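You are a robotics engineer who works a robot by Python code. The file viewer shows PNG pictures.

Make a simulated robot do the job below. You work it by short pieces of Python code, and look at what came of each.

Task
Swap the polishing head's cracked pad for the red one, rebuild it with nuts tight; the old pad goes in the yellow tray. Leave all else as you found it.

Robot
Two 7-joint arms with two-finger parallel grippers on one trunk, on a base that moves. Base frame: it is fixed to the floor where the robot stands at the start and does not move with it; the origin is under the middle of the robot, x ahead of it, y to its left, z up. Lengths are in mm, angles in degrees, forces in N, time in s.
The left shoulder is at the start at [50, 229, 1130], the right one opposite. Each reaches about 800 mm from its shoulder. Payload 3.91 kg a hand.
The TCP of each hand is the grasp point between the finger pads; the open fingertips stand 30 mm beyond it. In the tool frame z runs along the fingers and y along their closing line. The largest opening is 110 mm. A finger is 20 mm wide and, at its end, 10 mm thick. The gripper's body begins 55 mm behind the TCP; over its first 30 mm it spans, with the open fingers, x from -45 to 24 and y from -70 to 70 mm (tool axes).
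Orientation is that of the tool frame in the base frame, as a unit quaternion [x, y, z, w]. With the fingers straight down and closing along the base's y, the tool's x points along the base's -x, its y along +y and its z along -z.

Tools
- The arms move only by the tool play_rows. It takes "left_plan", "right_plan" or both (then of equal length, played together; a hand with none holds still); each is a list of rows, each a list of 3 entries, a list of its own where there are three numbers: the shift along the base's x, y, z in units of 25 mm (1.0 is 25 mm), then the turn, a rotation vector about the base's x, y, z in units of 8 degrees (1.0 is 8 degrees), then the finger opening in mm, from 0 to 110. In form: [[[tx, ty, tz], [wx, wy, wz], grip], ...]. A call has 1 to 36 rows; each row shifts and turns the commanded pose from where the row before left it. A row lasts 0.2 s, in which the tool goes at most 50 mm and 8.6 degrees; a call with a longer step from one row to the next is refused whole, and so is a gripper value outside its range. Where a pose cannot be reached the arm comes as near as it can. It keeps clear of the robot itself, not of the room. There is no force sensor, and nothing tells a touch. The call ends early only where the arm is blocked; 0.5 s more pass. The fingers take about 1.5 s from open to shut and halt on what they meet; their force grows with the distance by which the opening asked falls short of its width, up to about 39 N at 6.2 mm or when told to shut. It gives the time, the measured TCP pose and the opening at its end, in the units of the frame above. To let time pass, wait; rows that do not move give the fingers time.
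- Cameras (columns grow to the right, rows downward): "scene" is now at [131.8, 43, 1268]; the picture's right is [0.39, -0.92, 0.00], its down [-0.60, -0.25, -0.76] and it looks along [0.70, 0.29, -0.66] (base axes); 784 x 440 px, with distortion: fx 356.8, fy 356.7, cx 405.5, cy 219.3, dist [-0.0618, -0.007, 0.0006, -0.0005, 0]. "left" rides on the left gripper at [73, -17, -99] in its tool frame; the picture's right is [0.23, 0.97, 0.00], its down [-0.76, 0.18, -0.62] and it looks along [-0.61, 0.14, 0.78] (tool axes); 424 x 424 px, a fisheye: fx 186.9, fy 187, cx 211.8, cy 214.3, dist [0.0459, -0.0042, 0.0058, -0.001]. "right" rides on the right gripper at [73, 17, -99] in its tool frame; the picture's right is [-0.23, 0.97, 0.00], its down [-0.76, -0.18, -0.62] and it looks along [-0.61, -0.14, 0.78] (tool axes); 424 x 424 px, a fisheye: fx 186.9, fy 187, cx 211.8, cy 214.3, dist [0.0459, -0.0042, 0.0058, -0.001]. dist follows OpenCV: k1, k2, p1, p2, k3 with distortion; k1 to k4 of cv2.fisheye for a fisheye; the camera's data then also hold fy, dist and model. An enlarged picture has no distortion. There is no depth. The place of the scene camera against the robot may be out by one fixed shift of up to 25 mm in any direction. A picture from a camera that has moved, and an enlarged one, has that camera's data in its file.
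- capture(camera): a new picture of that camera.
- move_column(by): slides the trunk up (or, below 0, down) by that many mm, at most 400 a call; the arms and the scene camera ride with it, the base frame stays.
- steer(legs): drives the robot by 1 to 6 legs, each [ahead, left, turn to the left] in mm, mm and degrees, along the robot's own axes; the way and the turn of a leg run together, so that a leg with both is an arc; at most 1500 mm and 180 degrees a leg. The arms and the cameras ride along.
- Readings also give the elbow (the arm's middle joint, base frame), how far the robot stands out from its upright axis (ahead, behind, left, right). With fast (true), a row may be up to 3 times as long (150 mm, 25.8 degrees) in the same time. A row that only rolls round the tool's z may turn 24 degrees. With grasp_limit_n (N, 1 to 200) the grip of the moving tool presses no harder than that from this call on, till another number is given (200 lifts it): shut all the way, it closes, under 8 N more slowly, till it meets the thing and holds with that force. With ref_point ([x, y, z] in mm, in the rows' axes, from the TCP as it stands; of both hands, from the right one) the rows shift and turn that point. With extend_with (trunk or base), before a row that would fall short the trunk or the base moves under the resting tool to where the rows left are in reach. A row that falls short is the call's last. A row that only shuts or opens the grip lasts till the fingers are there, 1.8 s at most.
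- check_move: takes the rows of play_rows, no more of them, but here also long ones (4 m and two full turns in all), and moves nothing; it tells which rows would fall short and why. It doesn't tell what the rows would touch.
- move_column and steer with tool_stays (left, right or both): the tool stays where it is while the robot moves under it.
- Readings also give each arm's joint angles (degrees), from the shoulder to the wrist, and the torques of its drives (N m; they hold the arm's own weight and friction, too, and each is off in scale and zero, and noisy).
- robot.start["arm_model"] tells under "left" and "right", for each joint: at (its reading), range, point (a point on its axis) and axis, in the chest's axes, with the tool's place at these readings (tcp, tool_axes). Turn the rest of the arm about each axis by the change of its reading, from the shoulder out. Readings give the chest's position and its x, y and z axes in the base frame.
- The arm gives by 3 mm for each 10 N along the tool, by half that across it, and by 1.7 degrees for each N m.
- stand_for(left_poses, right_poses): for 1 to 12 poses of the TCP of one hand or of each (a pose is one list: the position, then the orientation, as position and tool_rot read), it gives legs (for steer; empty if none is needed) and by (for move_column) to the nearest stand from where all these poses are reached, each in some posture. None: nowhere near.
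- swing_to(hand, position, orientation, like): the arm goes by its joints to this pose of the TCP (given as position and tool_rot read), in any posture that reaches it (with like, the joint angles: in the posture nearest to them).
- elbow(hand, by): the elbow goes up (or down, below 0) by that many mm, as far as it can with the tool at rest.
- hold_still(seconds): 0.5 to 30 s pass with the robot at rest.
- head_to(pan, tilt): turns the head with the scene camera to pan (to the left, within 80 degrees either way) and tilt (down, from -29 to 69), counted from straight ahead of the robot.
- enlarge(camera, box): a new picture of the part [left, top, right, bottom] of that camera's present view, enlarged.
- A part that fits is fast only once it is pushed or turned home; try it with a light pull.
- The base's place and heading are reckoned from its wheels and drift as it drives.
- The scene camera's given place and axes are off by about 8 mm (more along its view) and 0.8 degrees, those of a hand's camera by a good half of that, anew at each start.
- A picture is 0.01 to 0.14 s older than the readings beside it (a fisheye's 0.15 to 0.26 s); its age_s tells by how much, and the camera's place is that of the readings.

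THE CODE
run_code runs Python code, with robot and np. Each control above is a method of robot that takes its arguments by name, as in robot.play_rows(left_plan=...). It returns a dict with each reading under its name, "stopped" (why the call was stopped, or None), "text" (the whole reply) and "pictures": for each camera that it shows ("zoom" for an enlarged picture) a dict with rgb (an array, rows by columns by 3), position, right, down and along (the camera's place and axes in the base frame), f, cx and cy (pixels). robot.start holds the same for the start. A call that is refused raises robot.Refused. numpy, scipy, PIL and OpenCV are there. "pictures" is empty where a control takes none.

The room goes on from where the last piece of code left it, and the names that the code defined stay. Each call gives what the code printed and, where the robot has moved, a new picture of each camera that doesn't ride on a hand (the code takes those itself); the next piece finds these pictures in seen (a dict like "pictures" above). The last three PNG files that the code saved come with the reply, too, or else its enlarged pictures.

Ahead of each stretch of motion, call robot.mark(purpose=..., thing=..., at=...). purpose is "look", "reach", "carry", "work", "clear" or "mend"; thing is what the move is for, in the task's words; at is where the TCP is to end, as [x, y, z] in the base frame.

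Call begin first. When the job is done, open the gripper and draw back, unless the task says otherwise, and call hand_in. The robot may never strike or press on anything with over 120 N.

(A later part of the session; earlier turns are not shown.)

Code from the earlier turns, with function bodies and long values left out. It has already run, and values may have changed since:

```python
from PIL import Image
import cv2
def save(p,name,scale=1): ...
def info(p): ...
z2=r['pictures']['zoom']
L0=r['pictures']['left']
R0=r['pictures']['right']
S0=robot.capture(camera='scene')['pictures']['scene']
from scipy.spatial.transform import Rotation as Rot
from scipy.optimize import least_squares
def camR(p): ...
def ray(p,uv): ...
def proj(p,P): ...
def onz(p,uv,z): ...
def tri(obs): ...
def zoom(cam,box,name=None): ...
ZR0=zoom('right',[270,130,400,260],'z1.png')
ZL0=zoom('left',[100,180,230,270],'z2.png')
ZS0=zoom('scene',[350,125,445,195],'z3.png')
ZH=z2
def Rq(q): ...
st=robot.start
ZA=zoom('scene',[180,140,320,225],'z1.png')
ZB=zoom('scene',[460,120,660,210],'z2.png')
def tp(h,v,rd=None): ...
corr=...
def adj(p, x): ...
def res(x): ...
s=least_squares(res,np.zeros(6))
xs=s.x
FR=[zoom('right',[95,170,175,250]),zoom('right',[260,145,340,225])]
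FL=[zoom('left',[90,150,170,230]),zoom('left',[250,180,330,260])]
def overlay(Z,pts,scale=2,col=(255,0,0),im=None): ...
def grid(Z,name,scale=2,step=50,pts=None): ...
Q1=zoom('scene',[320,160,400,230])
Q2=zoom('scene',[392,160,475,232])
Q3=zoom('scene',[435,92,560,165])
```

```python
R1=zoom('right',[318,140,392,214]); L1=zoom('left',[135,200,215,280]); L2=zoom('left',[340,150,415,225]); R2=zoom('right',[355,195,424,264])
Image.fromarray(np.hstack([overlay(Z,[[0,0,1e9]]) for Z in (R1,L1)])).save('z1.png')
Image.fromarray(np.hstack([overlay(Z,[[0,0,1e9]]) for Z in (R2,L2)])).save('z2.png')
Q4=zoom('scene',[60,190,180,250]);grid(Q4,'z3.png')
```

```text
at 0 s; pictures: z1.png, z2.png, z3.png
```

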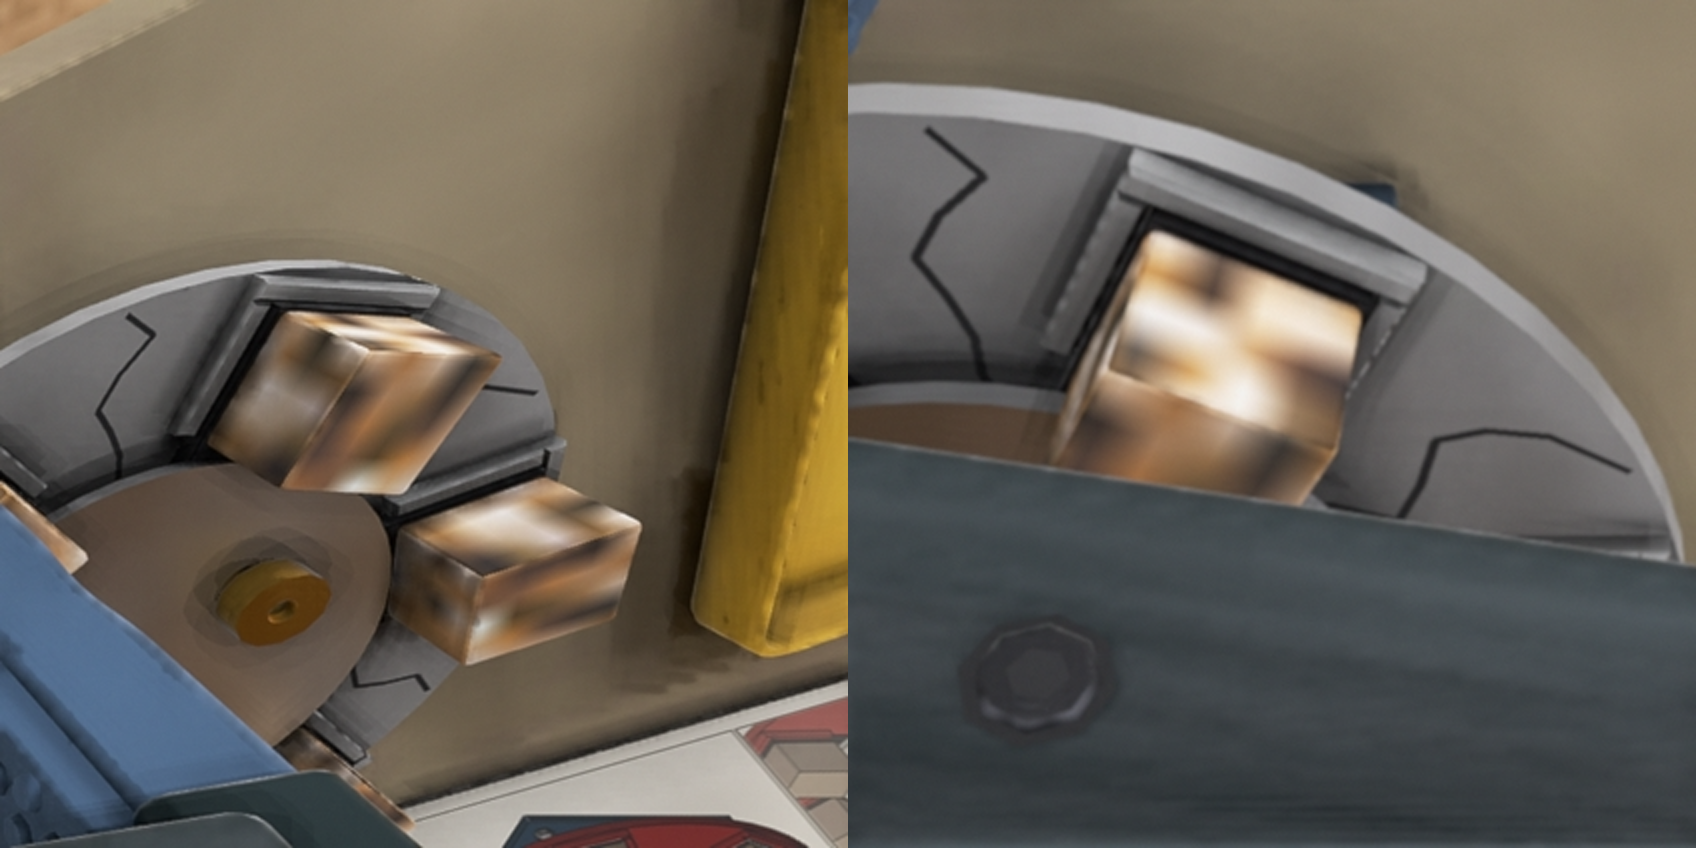

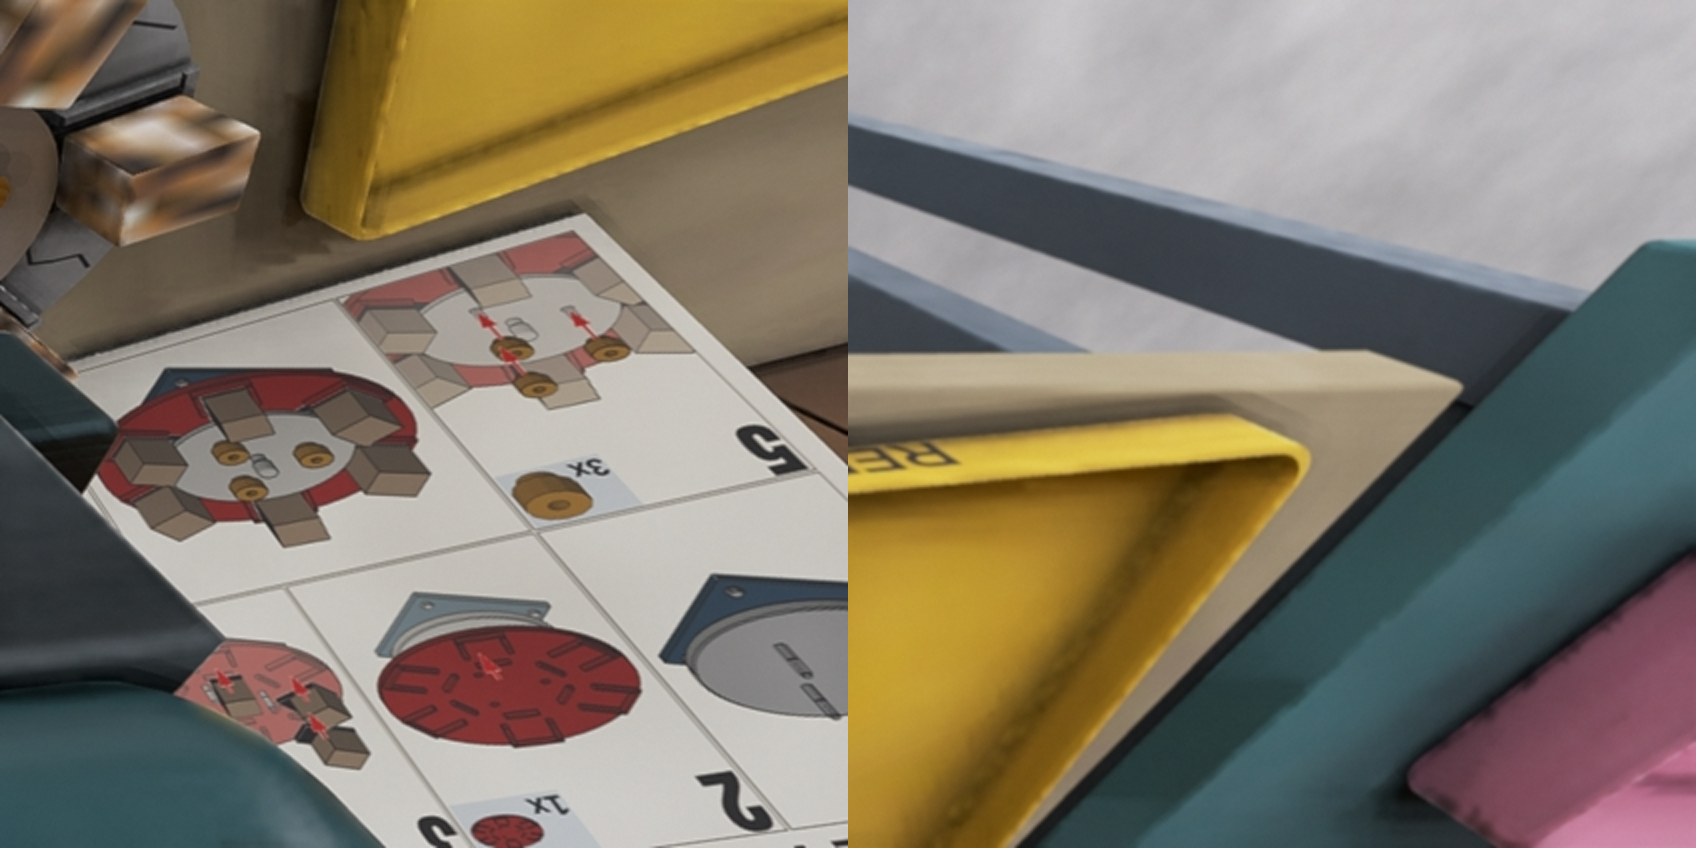

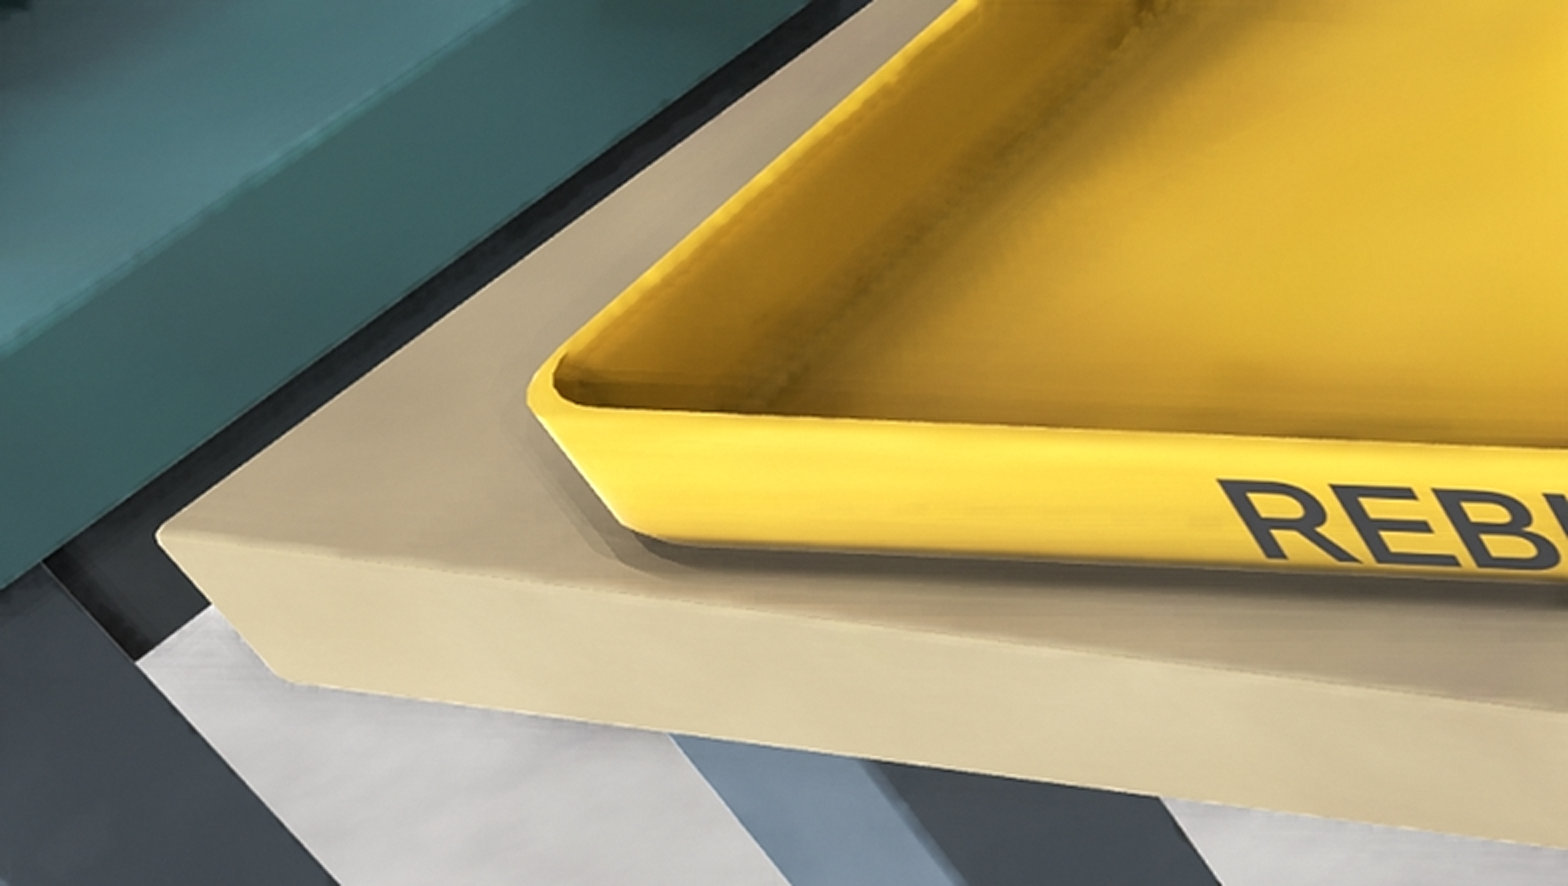

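```python
PAR={}; PRI={}
def par(n,v,sd=None):
    PAR[n]=np.atleast_1d(np.array(v,float))
    if sd is not None: PRI[n]=(PAR[n].copy(),np.array(sd,float))
OBS=[]
def ob(cam,Z,uv,fn,sc=2,sd=0.4,tag=''):
    # sd in mm at the object
    uv=(np.array(uv,float)+.5)/sc-.5
    Zs={k:v for k,v in Z.items() if k!='rgb'}
    OBS.append(dict(cam=cam,Z=Zs,uv=uv,fn=fn,sd=sd,tag=tag))
def A(Z,cam,p=None): return adj(Z,(p or PAR)['c_'+cam])
def solve(free=None,verbose=True,obs=None,thr=2.0):
    obs=OBS if obs is None else obs
    names=free or list(PAR)
    pre=[]
    for o in obs:
        R=camR(o['Z']); d=ray(o['Z'],o['uv'])[0]@R
        e1=np.cross([0,1,0],d);e1/=np.linalg.norm(e1);e2=np.cross(d,e1)
        pre.append((R,np.array([e1,e2]),np.array(o['Z']['position'])))
    def unpack(x):
        p=dict(PAR);i=0
        for n in names: k=len(PAR[n]);p[n]=x[i:i+k];i+=k
        return p
    def f(x):
        p=unpack(x);r=[]
        Rc={c:Rot.from_rotvec(np.radians(p['c_'+c][3:])).as_matrix() for c in('scene','left','right')}
        for o,(R,E,pos) in zip(obs,pre):
            X=o['fn'](p); c=((X-pos)@R-p['c_'+o['cam']][:3])@Rc[o['cam']]
            r.append(E@c/o['sd'])
        r=np.concatenate(r)
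        return np.concatenate([r]+[(p[n]-PRI[n][0])/PRI[n][1] for n in names if n in PRI])
    x0=np.concatenate([PAR[n] for n in names])
    s=least_squares(f,x0,loss='soft_l1',f_scale=2.0)
    p=unpack(s.x)
    for n in names: PAR[n]=p[n].copy()
    J=s.jac; C=np.linalg.pinv(J.T@J); sd=np.sqrt(np.diag(C)); i=0
    if verbose:
        for n in names:
            k=len(PAR[n])
            if not n.startswith('_'): print(n,PAR[n],'+-',sd[i:i+k])
            i+=k
        r=s.fun[:2*len(obs)].reshape(-1,2); print('rms',np.sqrt((r**2).mean()))
        for o,e in zip(obs,r):
            if np.linalg.norm(e)>thr: print('  off',o['cam'],o['tag'],o['uv'],e*o['sd'])
par('c_scene',np.zeros(6),[14,14,16,.5,.5,.5]);PAR['c_scene']=xs.copy()
par('c_left',np.zeros(6),[2.5,2.5,4,.35,.35,.35]);par('c_right',np.zeros(6),[2.5,2.5,4,.35,.35,.35])
for Z,P,uv in corr: ob('scene',Z,uv,(lambda p,P=P:P),1,1.0,'finger')
for cam,Z,v,uv in[('right',FR[0],[10,-54.9,30],(511,254)),('right',FR[0],[-10,-54.9,30],(605,423)),('right',FR[1],[10,54.9,30],(184,254)),('right',FR[1],[-10,54.9,30],(183,458)),
 ('left',FL[0],[10,-55,30],(595,244)),('left',FL[0],[-10,-55,30],(595,437)),('left',FL[1],[10,55,30],(265,183)),('left',FL[1],[-10,55,30],(173,346))]:
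    ob(cam,Z,uv,(lambda p,P=tp(cam,v):P),2,0.5,'finger')
par('hc',[592,245]);par('hphi',[-70]);par('zpad',[876]);par('blk',[68,104,17,920,885]) # r_in,r_out,w,ztop,zbot
def pol(c,phi,r,t,z):
    a=np.radians(phi); return np.array([c[0]+r*np.cos(a)-t*np.sin(a),c[1]+r*np.sin(a)+t*np.cos(a),z])
def bc(k,o,s,top):
    return lambda p: pol(p['hc']+p['_db%d'%k][:2],p['hphi'][0]+60*k+p['_db%d'%k][2],p['blk'][o],s*p['blk'][2],p['blk'][3 if top else 4])
for k in range(6): par('_db%d'%k,[0,0,0],[.3,.3,.15])
# k: 0 right(-70),1 back-right,2 back-left,3 left,4 front-left,5 front-right
for cam,Z,sc,L in[('scene',Q1,2,[(4,0,-1,1,(737,143)),(4,0,1,1,(944,245)),(4,1,1,1,(725,385)),(4,1,-1,1,(515,277)),(4,1,1,0,(746,591)),(4,1,-1,0,(538,478)),(4,0,1,0,(958,446)),(3,1,1,0,(397,123)),(3,0,1,0,(663,145))]),
 ('scene',Q2,2,[(5,0,-1,1,(411,276)),(5,0,1,1,(674,219)),(5,1,1,1,(801,385)),(5,1,-1,1,(526,447)),(5,1,-1,0,(522,646)),(5,1,1,0,(790,583)),(0,0,-1,1,(884,60)),(0,1,-1,1,(1180,83)),(0,0,-1,0,(872,251)),(0,1,-1,0,(1160,275))]),
 ('scene',ZS0,1,[(2,0,1,1,(238,68)),(2,0,-1,1,(353,52)),(2,1,1,1,(201,12)),(1,0,1,1,(513,61)),(1,0,-1,1,(611,99)),(1,1,-1,1,(687,52)),(1,1,1,1,(591,15)),(3,0,-1,1,(122,132)),(3,0,1,1,(85,197)),(0,0,1,1,(684,182))]),
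 ('right',R1,2,[(4,1,1,1,(366,348)),(4,1,-1,1,(503,355)),(4,0,-1,1,(403,495)),(4,0,1,1,(282,489)),(4,1,1,0,(285,310)),(4,0,1,0,(207,440)),(3,1,1,1,(642,522)),(3,1,-1,1,(614,619)),(3,0,-1,1,(465,666)),(3,0,1,1,(482,575)),(3,1,1,0,(548,477)),(3,0,1,0,(397,531))]),
 ('left',L1,2,[(4,1,1,1,(1110-848,370)),(4,1,-1,1,(1338-848,448)),(4,1,1,0,(1150-848,229)),(4,1,-1,0,(1364-848,309))])]:
    for k,o,s_,top,uv in L: ob(cam,Z,uv,bc(k,o,s_,top),sc,0.4,'blk%d'%k)
def padpt(n,init,L):
    par(n,init)
    for cam,Z,uv in L: ob(cam,Z,uv,(lambda p,n=n:np.r_[p[n],p['zpad']]),2,0.4,n)
padpt('_k1',[496,241],[('scene',Q1,(1001,746)),('right',R1,(128,316)),('left',L1,(926-848,129)),('left',FL[0],(572,649)),('right',FR[1],(1565-848,120))])
padpt('_k2',[504,249],[('scene',Q1,(967,690)),('right',R1,(153,334)),('left',L1,(985-848,177)),('left',FL[0],(621,690)),('right',FR[1],(1603-848,147))])
padpt('_k3',[524,238],[('scene',Q1,(1119,610)),('right',R1,(98,413)),('left',L1,(915-848,258)),('left',FL[0],(563,759)),('right',FR[1],(1525-848,257))])
padpt('_k4',[520,340],[('scene',Q1,(346,274)),('right',R1,(536,393)),('left',L1,(1630-848,471))])
padpt('_k5',[560,140],[('scene',Q2,(1102,480)),('right',FR[1],(1048-848,600))])
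padpt('_k6',[560,150],[('scene',Q2,(1017,478)),('right',FR[1],(1093-848,579))])
padpt('_k7',[580,150],[('scene',Q2,(1015,392)),('right',FR[1],(1112-848,631))])
par('ztab',[835]);par('tFL',[300,700]);par('tFR',[520,-200])
ob('scene',Q4,(155,533),lambda p:np.r_[p['tFL'],p['ztab']],2,1,'tFL');ob('left',L2,(1465-848,385),lambda p:np.r_[p['tFL'],p['ztab']],2,1,'tFL')
ob('scene',S0,(1521,630),lambda p:np.r_[p['tFR'],p['ztab']],2,1.5,'tFR');ob('right',FR[0],(91,517),lambda p:np.r_[p['tFR'],p['ztab']],2,1,'tFR')
par('nut',[35,140,908]) # radius, angle, ztop
def nutp(i): return lambda p: pol(p['hc'],p['nut'][1]+120*i,p['nut'][0],0,p['nut'][2])
for i,uv in enumerate([(248,251),(502,274),(411,150)]): ob('scene',ZS0,uv,nutp(i),1,0.4,'nut')
ob('right',R1,(282,611),nutp(0),2,.4,'nut')
par('zknob',[915]);ob('scene',ZS0,(387,209),lambda p:np.r_[p['hc'],p['zknob']],1,.6,'knob')
solve()
```

```text
c_scene [ 0.86 23.67  2.57 -0.25  0.31 -0.25] +- [1.12 0.78 0.76 0.1  0.13 0.09]
c_left [-0.38 -2.46 -2.46 -0.15  0.22 -0.1 ] +- [0.61 0.61 0.65 0.18 0.19 0.13]
c_right [1.51 0.5  6.3  0.03 0.47 0.39] +- [0.45 0.51 0.62 0.15 0.12 0.1 ]
hc [626.58 263.36] +- [1.23 0.69]
hphi [-76.36] +- [0.16]
zpad [875.48] +- [0.94]
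blk [ 83.06 123.44  18.81 916.24 884.1 ] +- [0.31 0.4  0.1  0.85 0.91]
ztab [818.06] +- [3.61]
tFL [304.24 798.65] +- [1.71 6.35]
tFR [ 583.78 -358.04] +- [3.3  3.87]
nut [ 41.72 133.97 905.1 ] +- [0.28 0.4  0.91]
zknob [909.9] +- [1.11]
rms 0.6822916125827343
  off scene blk0 [441.75  29.75] [ 0.8  -0.13]
  off scene blk0 [579.75 137.25] [-0.91  0.04]
  off scene blk2 [353.  52.] [ 0.06 -0.96]
  off right blk4 [182.75 173.75] [0.92 0.26]
  off right blk4 [103.25 219.75] [-0.12  1.03]
  off right blk3 [198.25 265.25] [ 0.49 -0.9 ]
at 0 s; pictures: none, as the robot has not moved
```

```python
def oz(Z,cam,uv,z,sc=2):
    uv=(np.array(uv,float).reshape(-1,2)+.5)/sc-.5
    return onz(A(Z,cam),uv,z)
def rt(P,phi,c=None):
    c=PAR['hc'] if c is None else c
    a=np.radians(phi); d=P[:,:2]-c[:2]; return np.c_[d@[np.cos(a),np.sin(a)],d@[-np.sin(a),np.cos(a)]]
zp=PAR['zpad'][0]; hp=PAR['hphi'][0]
print('pad R',np.linalg.norm(oz(Q1,'scene',[(1100,778),(900,751),(1300,778),(600,628),(331,250)],zp)[:,:2]-PAR['hc'],axis=1))
for t in (5,6,7,8): print('pad R bottom',t,np.linalg.norm(oz(Q1,'scene',[(1100,824),(900,797),(1300,827)],zp-t)[:,:2]-PAR['hc'],axis=1))
print('outer rib bottom corners',rt(oz(Q2,'scene',[(486,750),(861,654)],zp),hp+300),rt(oz(Q1,'scene',[(751,697),(466,533)],zp),hp+240))
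print('side rib end',rt(oz(Q1,'scene',[(1001,517)],zp),hp+240),rt(oz(Q2,'scene',[(360,540)],zp),hp+300),rt(oz(Q2,'scene',[(870,328),(1195,358)],zp),hp))
for h in (4,5,6,7): print('rib top',h,rt(oz(Q2,'scene',[(488,714),(861,620)],zp+h),hp+300))
for z in (886,888,890,892): print('plate R',z,np.linalg.norm(oz(ZS0,'scene',[(115,285),(660,280),(300,139),(520,152),(380,439),(620,373)],z,1)[:,:2]-PAR['hc'],axis=1))
zn=PAR['nut'][2]
print('nut dia',np.linalg.norm(np.diff(oz(Q2,'scene',[(460,108),(651,108)],zn),axis=0)),'hole',np.linalg.norm(np.diff(oz(Q2,'scene',[(524,104),(586,104)],zn),axis=0)))
print('knob dia',np.linalg.norm(np.diff(oz(ZS0,'scene',[(360,215),(414,215)],908,1),axis=0)),np.linalg.norm(np.diff(oz(Q2,'scene',[(291,100),(371,100)],892),axis=0)))
# red pad
rim=[(1000,743),(800,746),(1340,668),(1460,500),(1300,292),(600,143),(270,213),(121,380),(200,558),(500,690),(1430,590)]
for z in (825,840,860,875):
    P=oz(Q3,'scene',rim,z); s=least_squares(lambda c:np.linalg.norm(P[:,:2]-c[:2],axis=1)-c[2],[800,100,130]); print(z,s.x,s.fun.round(1))
print('table',oz(S0,'scene',[(143,458),(1521,630),(1276,254),(1110,238),(880,217)],818))
print('tray',oz(S0,'scene',[(203,455),(520,473),(606,312)],818),oz(S0,'scene',[(197,432),(520,452),(610,275),(365,272)],848))
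print('sheet',oz(S0,'scene',[(610,270),(860,280)],818))
```

```text
pad R [134.82 135.51 133.88 133.59 133.78]
pad R bottom 5 [137.85 138.48 137.5 ]
pad R bottom 6 [136.76 137.46 136.39]
pad R bottom 7 [135.67 136.44 135.29]
pad R bottom 8 [134.59 135.42 134.18]
outer rib bottom corners [[131.42 -26.59]
 [130.96  26.87]] [[130.95  26.7 ]
 [131.09 -26.42]]
side rib end [[83.22 26.2 ]] [[ 85.16 -26.86]] [[ 83.81 -26.59]
 [130.53 -26.14]]
rib top 4 [[129.2  -25.5 ]
 [128.84  27.55]]
rib top 5 [[130.27 -25.94]
 [129.91  26.97]]
rib top 6 [[131.33 -26.37]
 [130.98  26.39]]
rib top 7 [[132.4  -26.81]
 [132.05  25.81]]
plate R 886 [79.59 79.86 86.55 84.42 77.12 80.04]
plate R 888 [79.27 79.53 83.17 81.32 79.75 81.46]
plate R 890 [79.08 79.32 79.81 78.25 82.39 82.96]
plate R 892 [79.   79.22 76.46 75.22 85.03 84.53]
nut dia 27.203792571708288 hole 8.841568874635833
knob dia 15.471141270676576 11.843364128996681
825 [1010.13  143.7   146.53] [-2.4  0.  -0.3 -0.3  3.1 -0.4 -2.2 -1.6  4.7  0.3 -0.9]
840 [978.59 139.92 141.34] [-2.3  0.  -0.3 -0.3  3.  -0.4 -2.1 -1.5  4.6  0.3 -0.9]
860 [936.52 134.88 134.42] [-2.2  0.  -0.3 -0.3  2.8 -0.4 -2.  -1.4  4.4  0.3 -0.9]
875 [904.98 131.1  129.23] [-2.1  0.  -0.3 -0.3  2.7 -0.3 -1.9 -1.4  4.2  0.2 -0.8]
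table [[ 302.84  793.75  818.  ]
 [ 583.92 -358.33  818.  ]
 [1188.29 -218.35  818.  ]
 [1132.95    4.77  818.  ]
 [1062.5   320.53  818.  ]]
tray [[331.21 738.45 818.  ]
 [433.38 440.94 818.  ]
 [687.78 528.66 818.  ]] [[334.35 726.13 848.  ]
 [431.9  429.8  848.  ]
 [719.19 538.85 848.  ]
 [614.58 823.22 848.  ]]
sheet [[775.15 584.18 818.  ]
 [874.47 283.99 818.  ]]
at 0 s; pictures: none, as the robot has not moved
```

```python
F1=zoom('right',[100,0,260,90]); F2=zoom('left',[60,0,220,80])
Image.fromarray(np.hstack([overlay(Z,[[0,0,1e9]]) for Z in (F1,F2)])).save('z1.png')
TU=np.array([np.cos(np.radians(13.65)),np.sin(np.radians(13.65)),0]);TV=np.array([-TU[1],TU[0],0])
def uvz(P): P=np.atleast_2d(P); return np.c_[P@TU,P@TV,P[:,2]]
print('legs',uvz(oz(S0,'scene',[(378,803),(465,797)],0)))
print('shelf',uvz(tri([(A(S0,'scene'),(202,332)),(A(L0,'left'),(308,138))])[0]),uvz(tri([(A(S0,'scene'),(600,400)),(A(R0,'right'),(161,163))])[0]))
Pr=oz(Q3,'scene',[(595,442),(961,472)],860);print('holes',Pr,uvz(Pr))
print('ribs',uvz(oz(Q3,'scene',[(454,426),(485,426),(1081,473),(1111,473),(127,417),(1456,522),(1040,743),(1283,692),(322,611),(567,700)],860)))
```

```text
legs [[474.64 809.36   0.  ]
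 [515.12 663.98   0.  ]]
shelf [[533.31 623.38 405.38]] [[ 553.62 -433.72  330.44]]
holes [[908.16 165.09 860.  ]
 [924.57  94.76 860.  ]] [[ 921.47  -53.89  860.  ]
 [ 920.82 -126.11  860.  ]]
ribs [[ 923.71  -25.62  860.  ]
 [ 924.78  -31.84  860.  ]
 [ 924.47 -149.81  860.  ]
 [ 925.5  -155.75  860.  ]
 [ 916.37   40.21  860.  ]
 [ 915.9  -220.82  860.  ]
 [ 815.85 -132.85  860.  ]
 [ 842.1  -178.73  860.  ]
 [ 842.55   -2.48  860.  ]
 [ 816.88  -48.29  860.  ]]
at 0 s; pictures: z1.png
```

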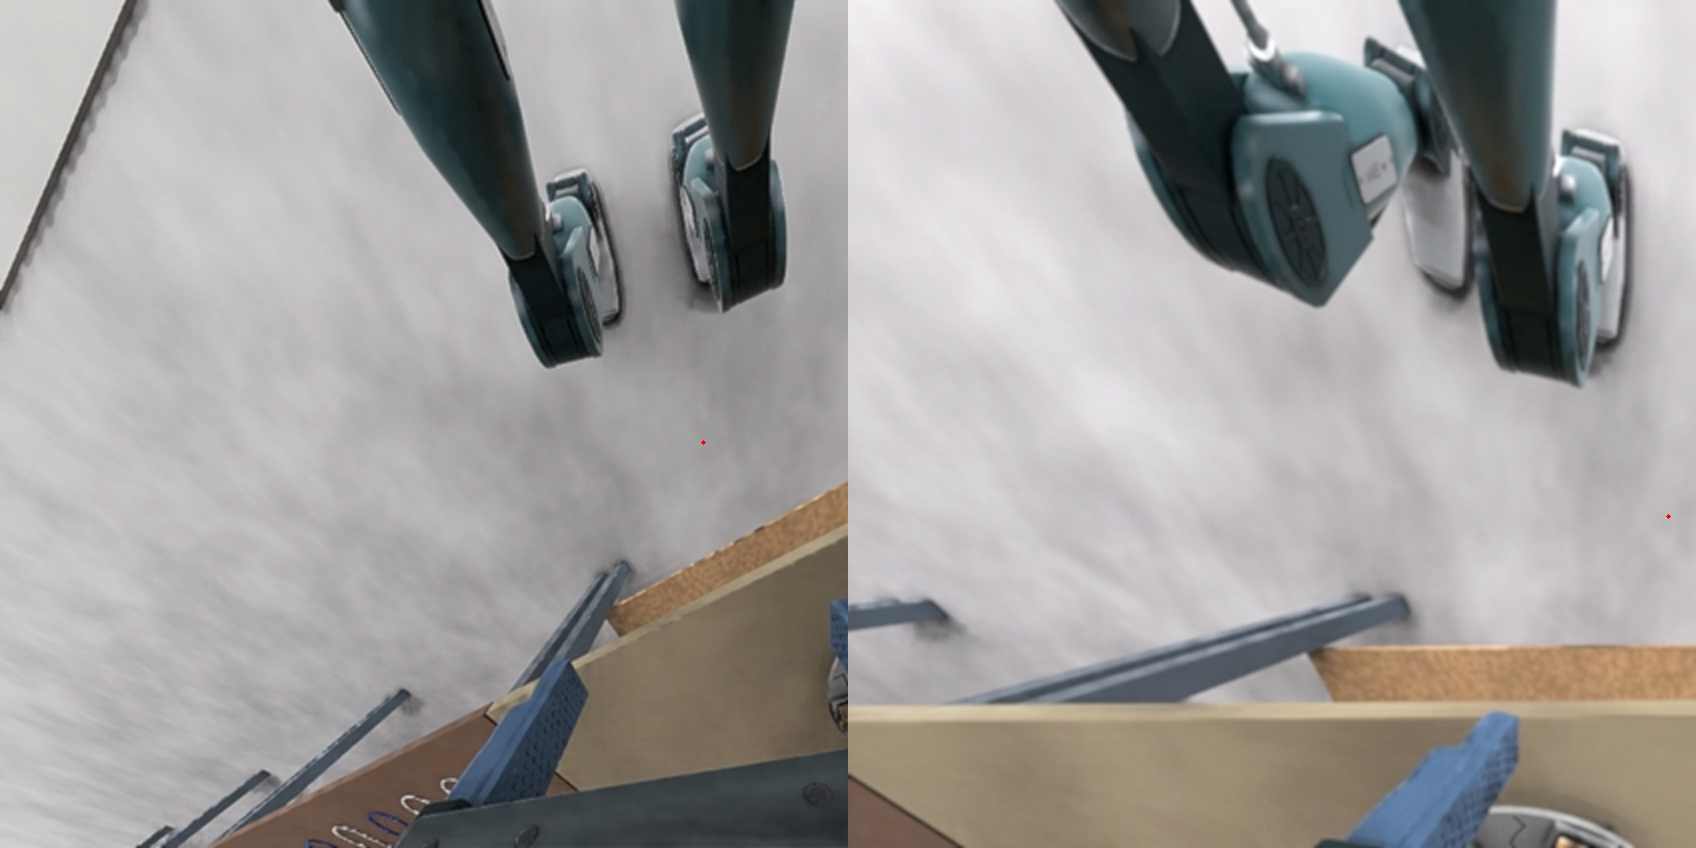

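```python
h2=lambda uv:(np.array(uv,float)+.5)/2-.5
print('rknee',tri([(A(F1,'right'),h2((598,355))),(A(F2,'left'),h2((470,305)))]))
print('lknee',tri([(A(F1,'right'),h2((722,312))),(A(F2,'left'),h2((655,370)))]))
print('toe',oz(F1,'right',[(612,325)],0),oz(F2,'left',[(755,348),(610,295)],0))
AM=robot.start['arm_model']
def fk(h,q,full=False):
    m=AM[h]; R=np.eye(3); t=np.zeros(3); pts=[]
    for i in range(7):
        a=np.array(m['axis'][i]);a=a/np.linalg.norm(a);p=np.array(m['point'][i])
        pts.append(R@p+t)
        Ri=Rot.from_rotvec(a*np.radians(q[i]-m['at'][i])).as_matrix()
        t=R@(p-Ri@p)+t; R=R@Ri
    P=R@np.array(m['tcp'])+t; T=R@np.array(m['tool_axes']).T
    return (P,T,pts) if full else (P,T)
def Rdown(yaw,tilt=0):
    # fingers down; yaw 0: closing along base y, camera toward the robot
    return Rot.from_euler('z',yaw,degrees=True).as_matrix()@Rot.from_euler('y',tilt,degrees=True).as_matrix()@np.diag([-1.,1,-1])
def ik(h,P,R,q0,w=0.02):
    lo,hi=np.array(AM[h]['range']).T
    def f(q):
        p,T=fk(h,q); return np.r_[p-P,np.degrees(Rot.from_matrix(T@R.T).as_rotvec())*3,w*(q-q0)]
    s=least_squares(f,np.clip(q0,lo+.1,hi-.1),bounds=(lo,hi)); return s.x,np.linalg.norm(s.fun[:6])
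qL=np.array(st['left_joint angles']);qR=np.array(st['right_joint angles'])
for su,sv,cz in[(250,60,1128),(250,60,1200),(280,60,1128)]:
    print('stand',su,sv,cz)
    for h,q0,nm,P,yaw in[('right',qR,'head',(671,107,925),0),('right',qR,'farnut',(713,107,925),0),('right',qR,'redpad',(858,-139,890),30),('right',qR,'redpad',(858,-43,890),-30),('right',qR,'redpad',(942,-187,890),0),('right',qR,'park',(560,-150,860),0),('right',qR,'park',(760,-350,860),0),('left',qL,'head',(671,107,925),0),('left',qL,'tray',(600,520,860),0)]:
        q,e=ik(h,np.array(P)-[su,sv,cz],Rdown(yaw),q0); print('  ',h,nm,q.round(0),round(e,1))
```

```text
rknee (array([ 201.21, -105.21,  416.5 ]), [1.3, 1.3])
lknee (array([205.73, 100.86, 437.23]), [1.5, 1.5])
toe [[  82.44 -122.82    0.  ]] [[  81.94  144.41    0.  ]
 [  80.65 -112.97    0.  ]]
stand 250 60 1128
   right head [ 86.   7. -87.  89. -94.  92. -98.] 0.0
   right farnut [  86.    5.  -87.   79.  -94.   91. -106.] 0.0
   right redpad [  88.   26.  -97.   61.  -90.   81. -172.] 13.7
   right redpad [  84.   11.  -88.   48.  -95.   87. -113.] 0.0
   right redpad [  86.    9.  -92.   16.  -90.   80. -172.] 23.4
   right park [  76.   61.  -93.  135. -106.   84. -106.] 0.0
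   right park [  79.   59.  -87.   78.  -94.   82. -161.] 0.0
   left head [-66. 147.  61. 115. 102. -57.  75.] 52.5
   left tray [-30.  90.  16. 109.  85. -76.  20.] 0.0
stand 250 60 1200
   right head [  79.    7.  -93.   87. -100.   86.  -99.] 0.0
   right farnut [  80.    4.  -92.   76.  -99.   85. -107.] 0.0
   right redpad [  83.   24. -103.   57.  -90.   72. -172.] 16.3
   right redpad [  78.    8.  -90.   42.  -97.   80. -116.] 0.0
   right redpad [  79.    8.  -93.   14.  -90.   72. -172.] 29.8
   right park [  69.   59. -100.  129. -117.   76. -105.] 0.0
   right park [  72.   56.  -90.   72.  -95.   73. -163.] 0.0
   left head [-66. 147.  50. 117.  96. -43.  76.] 76.6
   left tray [-49. 106.  11. 104.  92. -50.  22.] 0.0
stand 280 60 1128
   right head [ 85.   8. -87.  96. -94.  92. -92.] 0.0
   right farnut [  86.    7.  -87.   86.  -94.   92. -100.] 0.0
   right redpad [  87.   30.  -94.   67.  -90.   84. -172.] 1.1
   right redpad [  84.   17.  -88.   61.  -96.   88. -105.] 0.0
   right redpad [  86.   11.  -90.   18.  -90.   85. -172.] 3.8
   right park [  75.   64.  -94.  141. -108.   84. -102.] 0.0
   right park [  79.   65.  -88.   86.  -94.   81. -158.] 0.0
   left head [-66. 147.  62. 119. 101. -58.  79.] 46.3
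   left tray [-41.  79.  32. 114.  78. -85.  18.] 0.0
at 0 s; pictures: none, as the robot has not moved
```

```python
d=(260*TU+80*TV)[:2]-[1.2,2.1]; th=np.radians(13.55)
c,s_=np.cos(-th/2-np.radians(.1)),np.sin(-th/2-np.radians(.1))
leg=np.array([[c,-s_],[s_,c]])@d/np.sinc(th/2/np.pi); print(leg)
robot.mark(purpose='reach',thing='nuts of the polishing head',at=(676*TU+92*TV+[0,0,1105]).tolist())
r=robot.steer(legs=[[float(leg[0]),float(leg[1]),13.55]]); print(r['text'])
r=robot.head_to(pan=0,tilt=52); print(r['text']); rd=r
```

```text
[247.88 108.42]
t: 2.0
left_position: [506.2, 546.4, 1013.9]
left_tool_rot: [-0.119, 0.993, 0.0, 0.0]
left_gripper_width: 110.1
left_joint angles: [-22.1, 117.4, 23.9, 119.6, 112.0, -77.3, 38.0]
left_joint torques: [10.63, 6.19, 4.27, -1.59, -0.15, 0.02, -0.06]
left_elbow: [230.6, 652.0, 1258.7]
right_position: [630.2, 245.7, 1105.0]
right_tool_rot: [-0.12, 0.993, 0.0, 0.0]
right_gripper_width: 109.8
right_joint angles: [101.7, 10.2, -74.1, 87.5, -78.7, 108.1, -99.3]
right_joint torques: [16.49, 1.47, 5.8, 0.08, -0.24, -0.18, 0.26]
right_elbow: [632.4, -38.6, 1196.4]
trunk travel left (down, up): [-350.0, 153.0]
robot x, y, heading: [227.0, 139.4, 13.7]
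stands out: [461.0, 295.0, 574.0, 328.0]
chest position: [228.4, 135.3, 1130.8]
chest axes: [[0.9718, 0.2359, 0.0005], [-0.2359, 0.9718, 0.0004], [-0.0004, -0.0005, 1.0]]
head pan, tilt: [22.7, 40.9]
t: 3.3
left_position: [507.8, 545.8, 1013.1]
left_tool_rot: [-0.119, 0.993, 0.0, 0.0]
left_gripper_width: 110.1
left_joint angles: [-22.1, 117.4, 23.9, 119.6, 112.0, -77.3, 38.0]
left_joint torques: [10.14, 5.7, 4.19, -1.67, -0.05, -0.03, -0.09]
left_elbow: [230.7, 651.8, 1261.5]
right_position: [631.8, 246.7, 1105.1]
right_tool_rot: [-0.12, 0.993, 0.0, 0.0]
right_gripper_width: 109.8
right_joint angles: [101.7, 10.3, -74.1, 87.5, -78.7, 108.1, -99.3]
right_joint torques: [16.75, 1.16, 5.68, -0.25, -0.14, -0.09, 0.26]
right_elbow: [633.5, -40.3, 1199.6]
trunk travel left (down, up): [-350.0, 153.0]
robot x, y, heading: [226.8, 132.7, 13.9]
stands out: [461.0, 295.0, 575.0, 327.0]
chest position: [229.0, 136.4, 1129.7]
chest axes: [[0.9717, 0.2361, 0.0], [-0.2361, 0.9717, 0.0], [0.0, 0.0, 1.0]]
head pan, tilt: [0.0, 52.0]
at 3 s; pictures: scene
```

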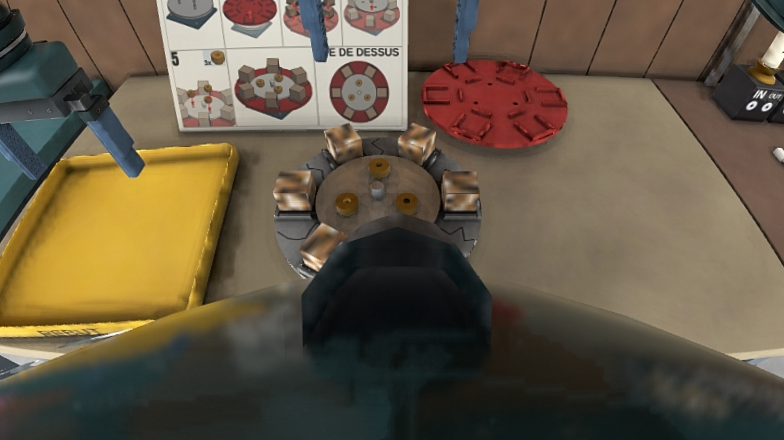

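```python
print(info(seen['scene']))
c=seen['scene']['position']-np.array(rd['chest position']); print(np.array(rd['chest axes'])@c)
print(S0['position']-np.array(st['chest position']))
R3=robot.capture(camera='right')['pictures']['right']; save(R3,'r.png',2)
L3=robot.capture(camera='left')['pictures']['left']; save(L3,'l.png',2)
S1=robot.capture(camera='scene')['pictures']['scene']; save(S1,'s.png',2)
```

```text
{'position': array([ 352.7,  165.8, 1247.9]), 'right': array([ 0.24, -0.97,  0.  ]), 'down': array([-0.77, -0.19, -0.62]), 'along': array([ 0.6 ,  0.15, -0.79]), 'f': 356.8, 'cx': 405.5, 'cy': 219.3, 'fy': 356.7, 'dist': array([-0.06, -0.01,  0.  , -0.  ,  0.  ]), 'model': 'radial', 'age_s': 0.124}
[127.14  -0.64 118.2 ]
[132.3  42.5 139.4]
at 3 s; pictures: r.png, l.png, s.png
```

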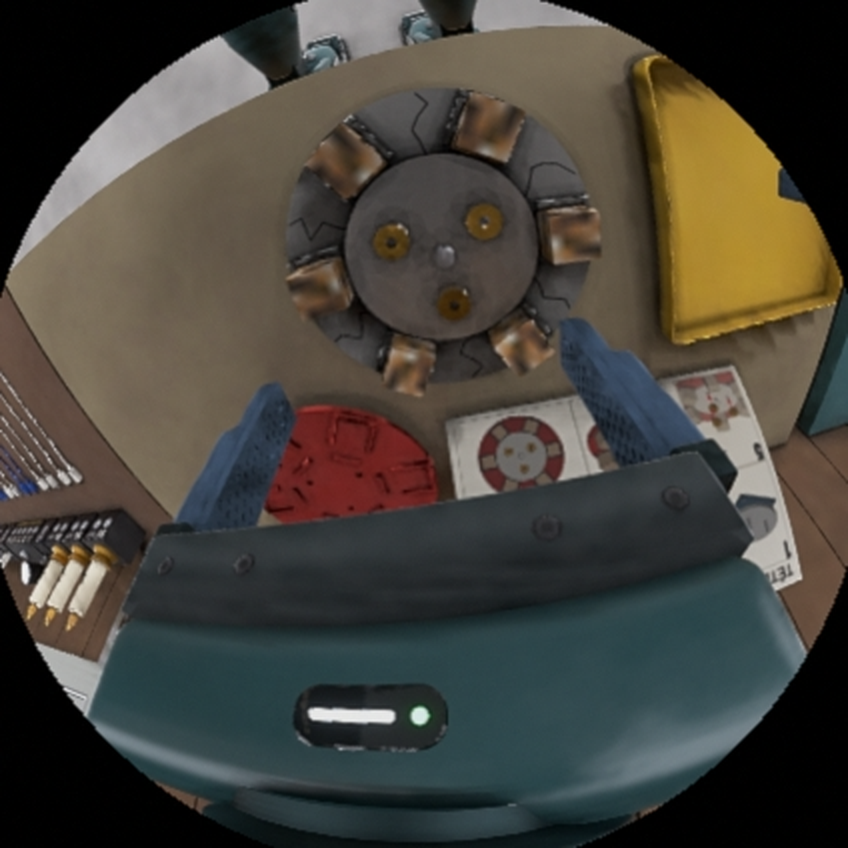

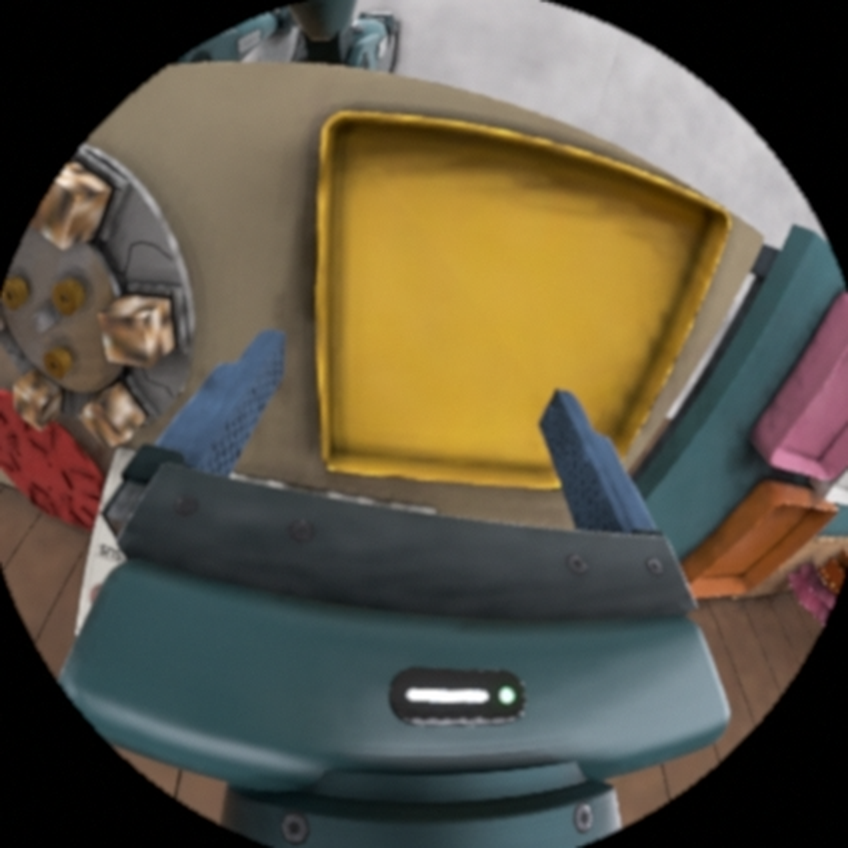

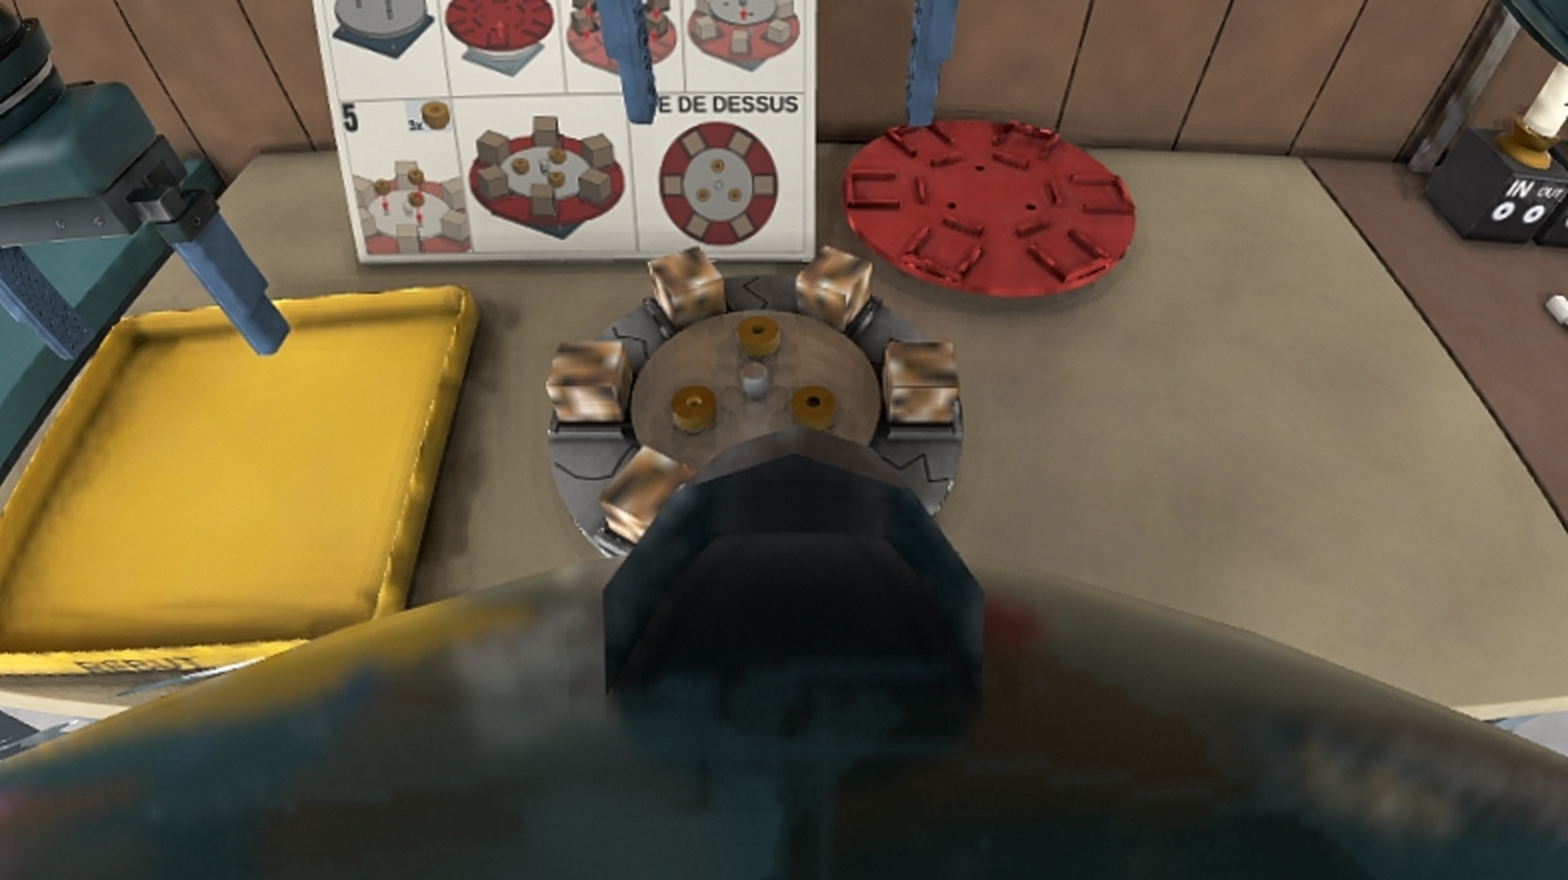

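```python
robot.mark(purpose='look',thing='polishing head',at=rd['right_position'])
rd=robot.head_to(pan=0,tilt=40); print(rd['text'])
R4=zoom('right',[138,38,308,208]); L4=zoom('left',[0,70,110,230])
Q5=zoom('scene',[280,190,480,380])
grid(R4,'z1.png',3);grid(L4,'z2.png',2);grid(Q5,'z3.png',2)
```

```text
t: 4.4
left_position: [507.8, 545.8, 1013.1]
left_tool_rot: [-0.119, 0.993, 0.0, 0.0]
left_gripper_width: 110.1
left_joint angles: [-22.1, 117.4, 23.9, 119.6, 112.0, -77.3, 38.0]
left_joint torques: [10.17, 5.99, 4.06, -1.61, -0.07, -0.03, -0.07]
left_elbow: [230.7, 651.8, 1261.5]
right_position: [631.7, 246.7, 1105.1]
right_tool_rot: [-0.12, 0.993, 0.0, 0.0]
right_gripper_width: 109.8
right_joint angles: [101.7, 10.2, -74.1, 87.5, -78.7, 108.1, -99.3]
right_joint torques: [16.42, 1.26, 5.79, 0.07, -0.13, -0.14, 0.24]
right_elbow: [633.5, -40.3, 1199.6]
trunk travel left (down, up): [-350.0, 153.0]
robot x, y, heading: [226.8, 132.7, 13.9]
stands out: [461.0, 295.0, 575.0, 327.0]
chest position: [229.0, 136.4, 1129.7]
chest axes: [[0.9717, 0.2361, 0.0], [-0.2361, 0.9717, 0.0], [0.0, 0.0, 1.0]]
head pan, tilt: [0.0, 39.9]
at 4 s; pictures: scene, z1.png, z2.png, z3.png
```

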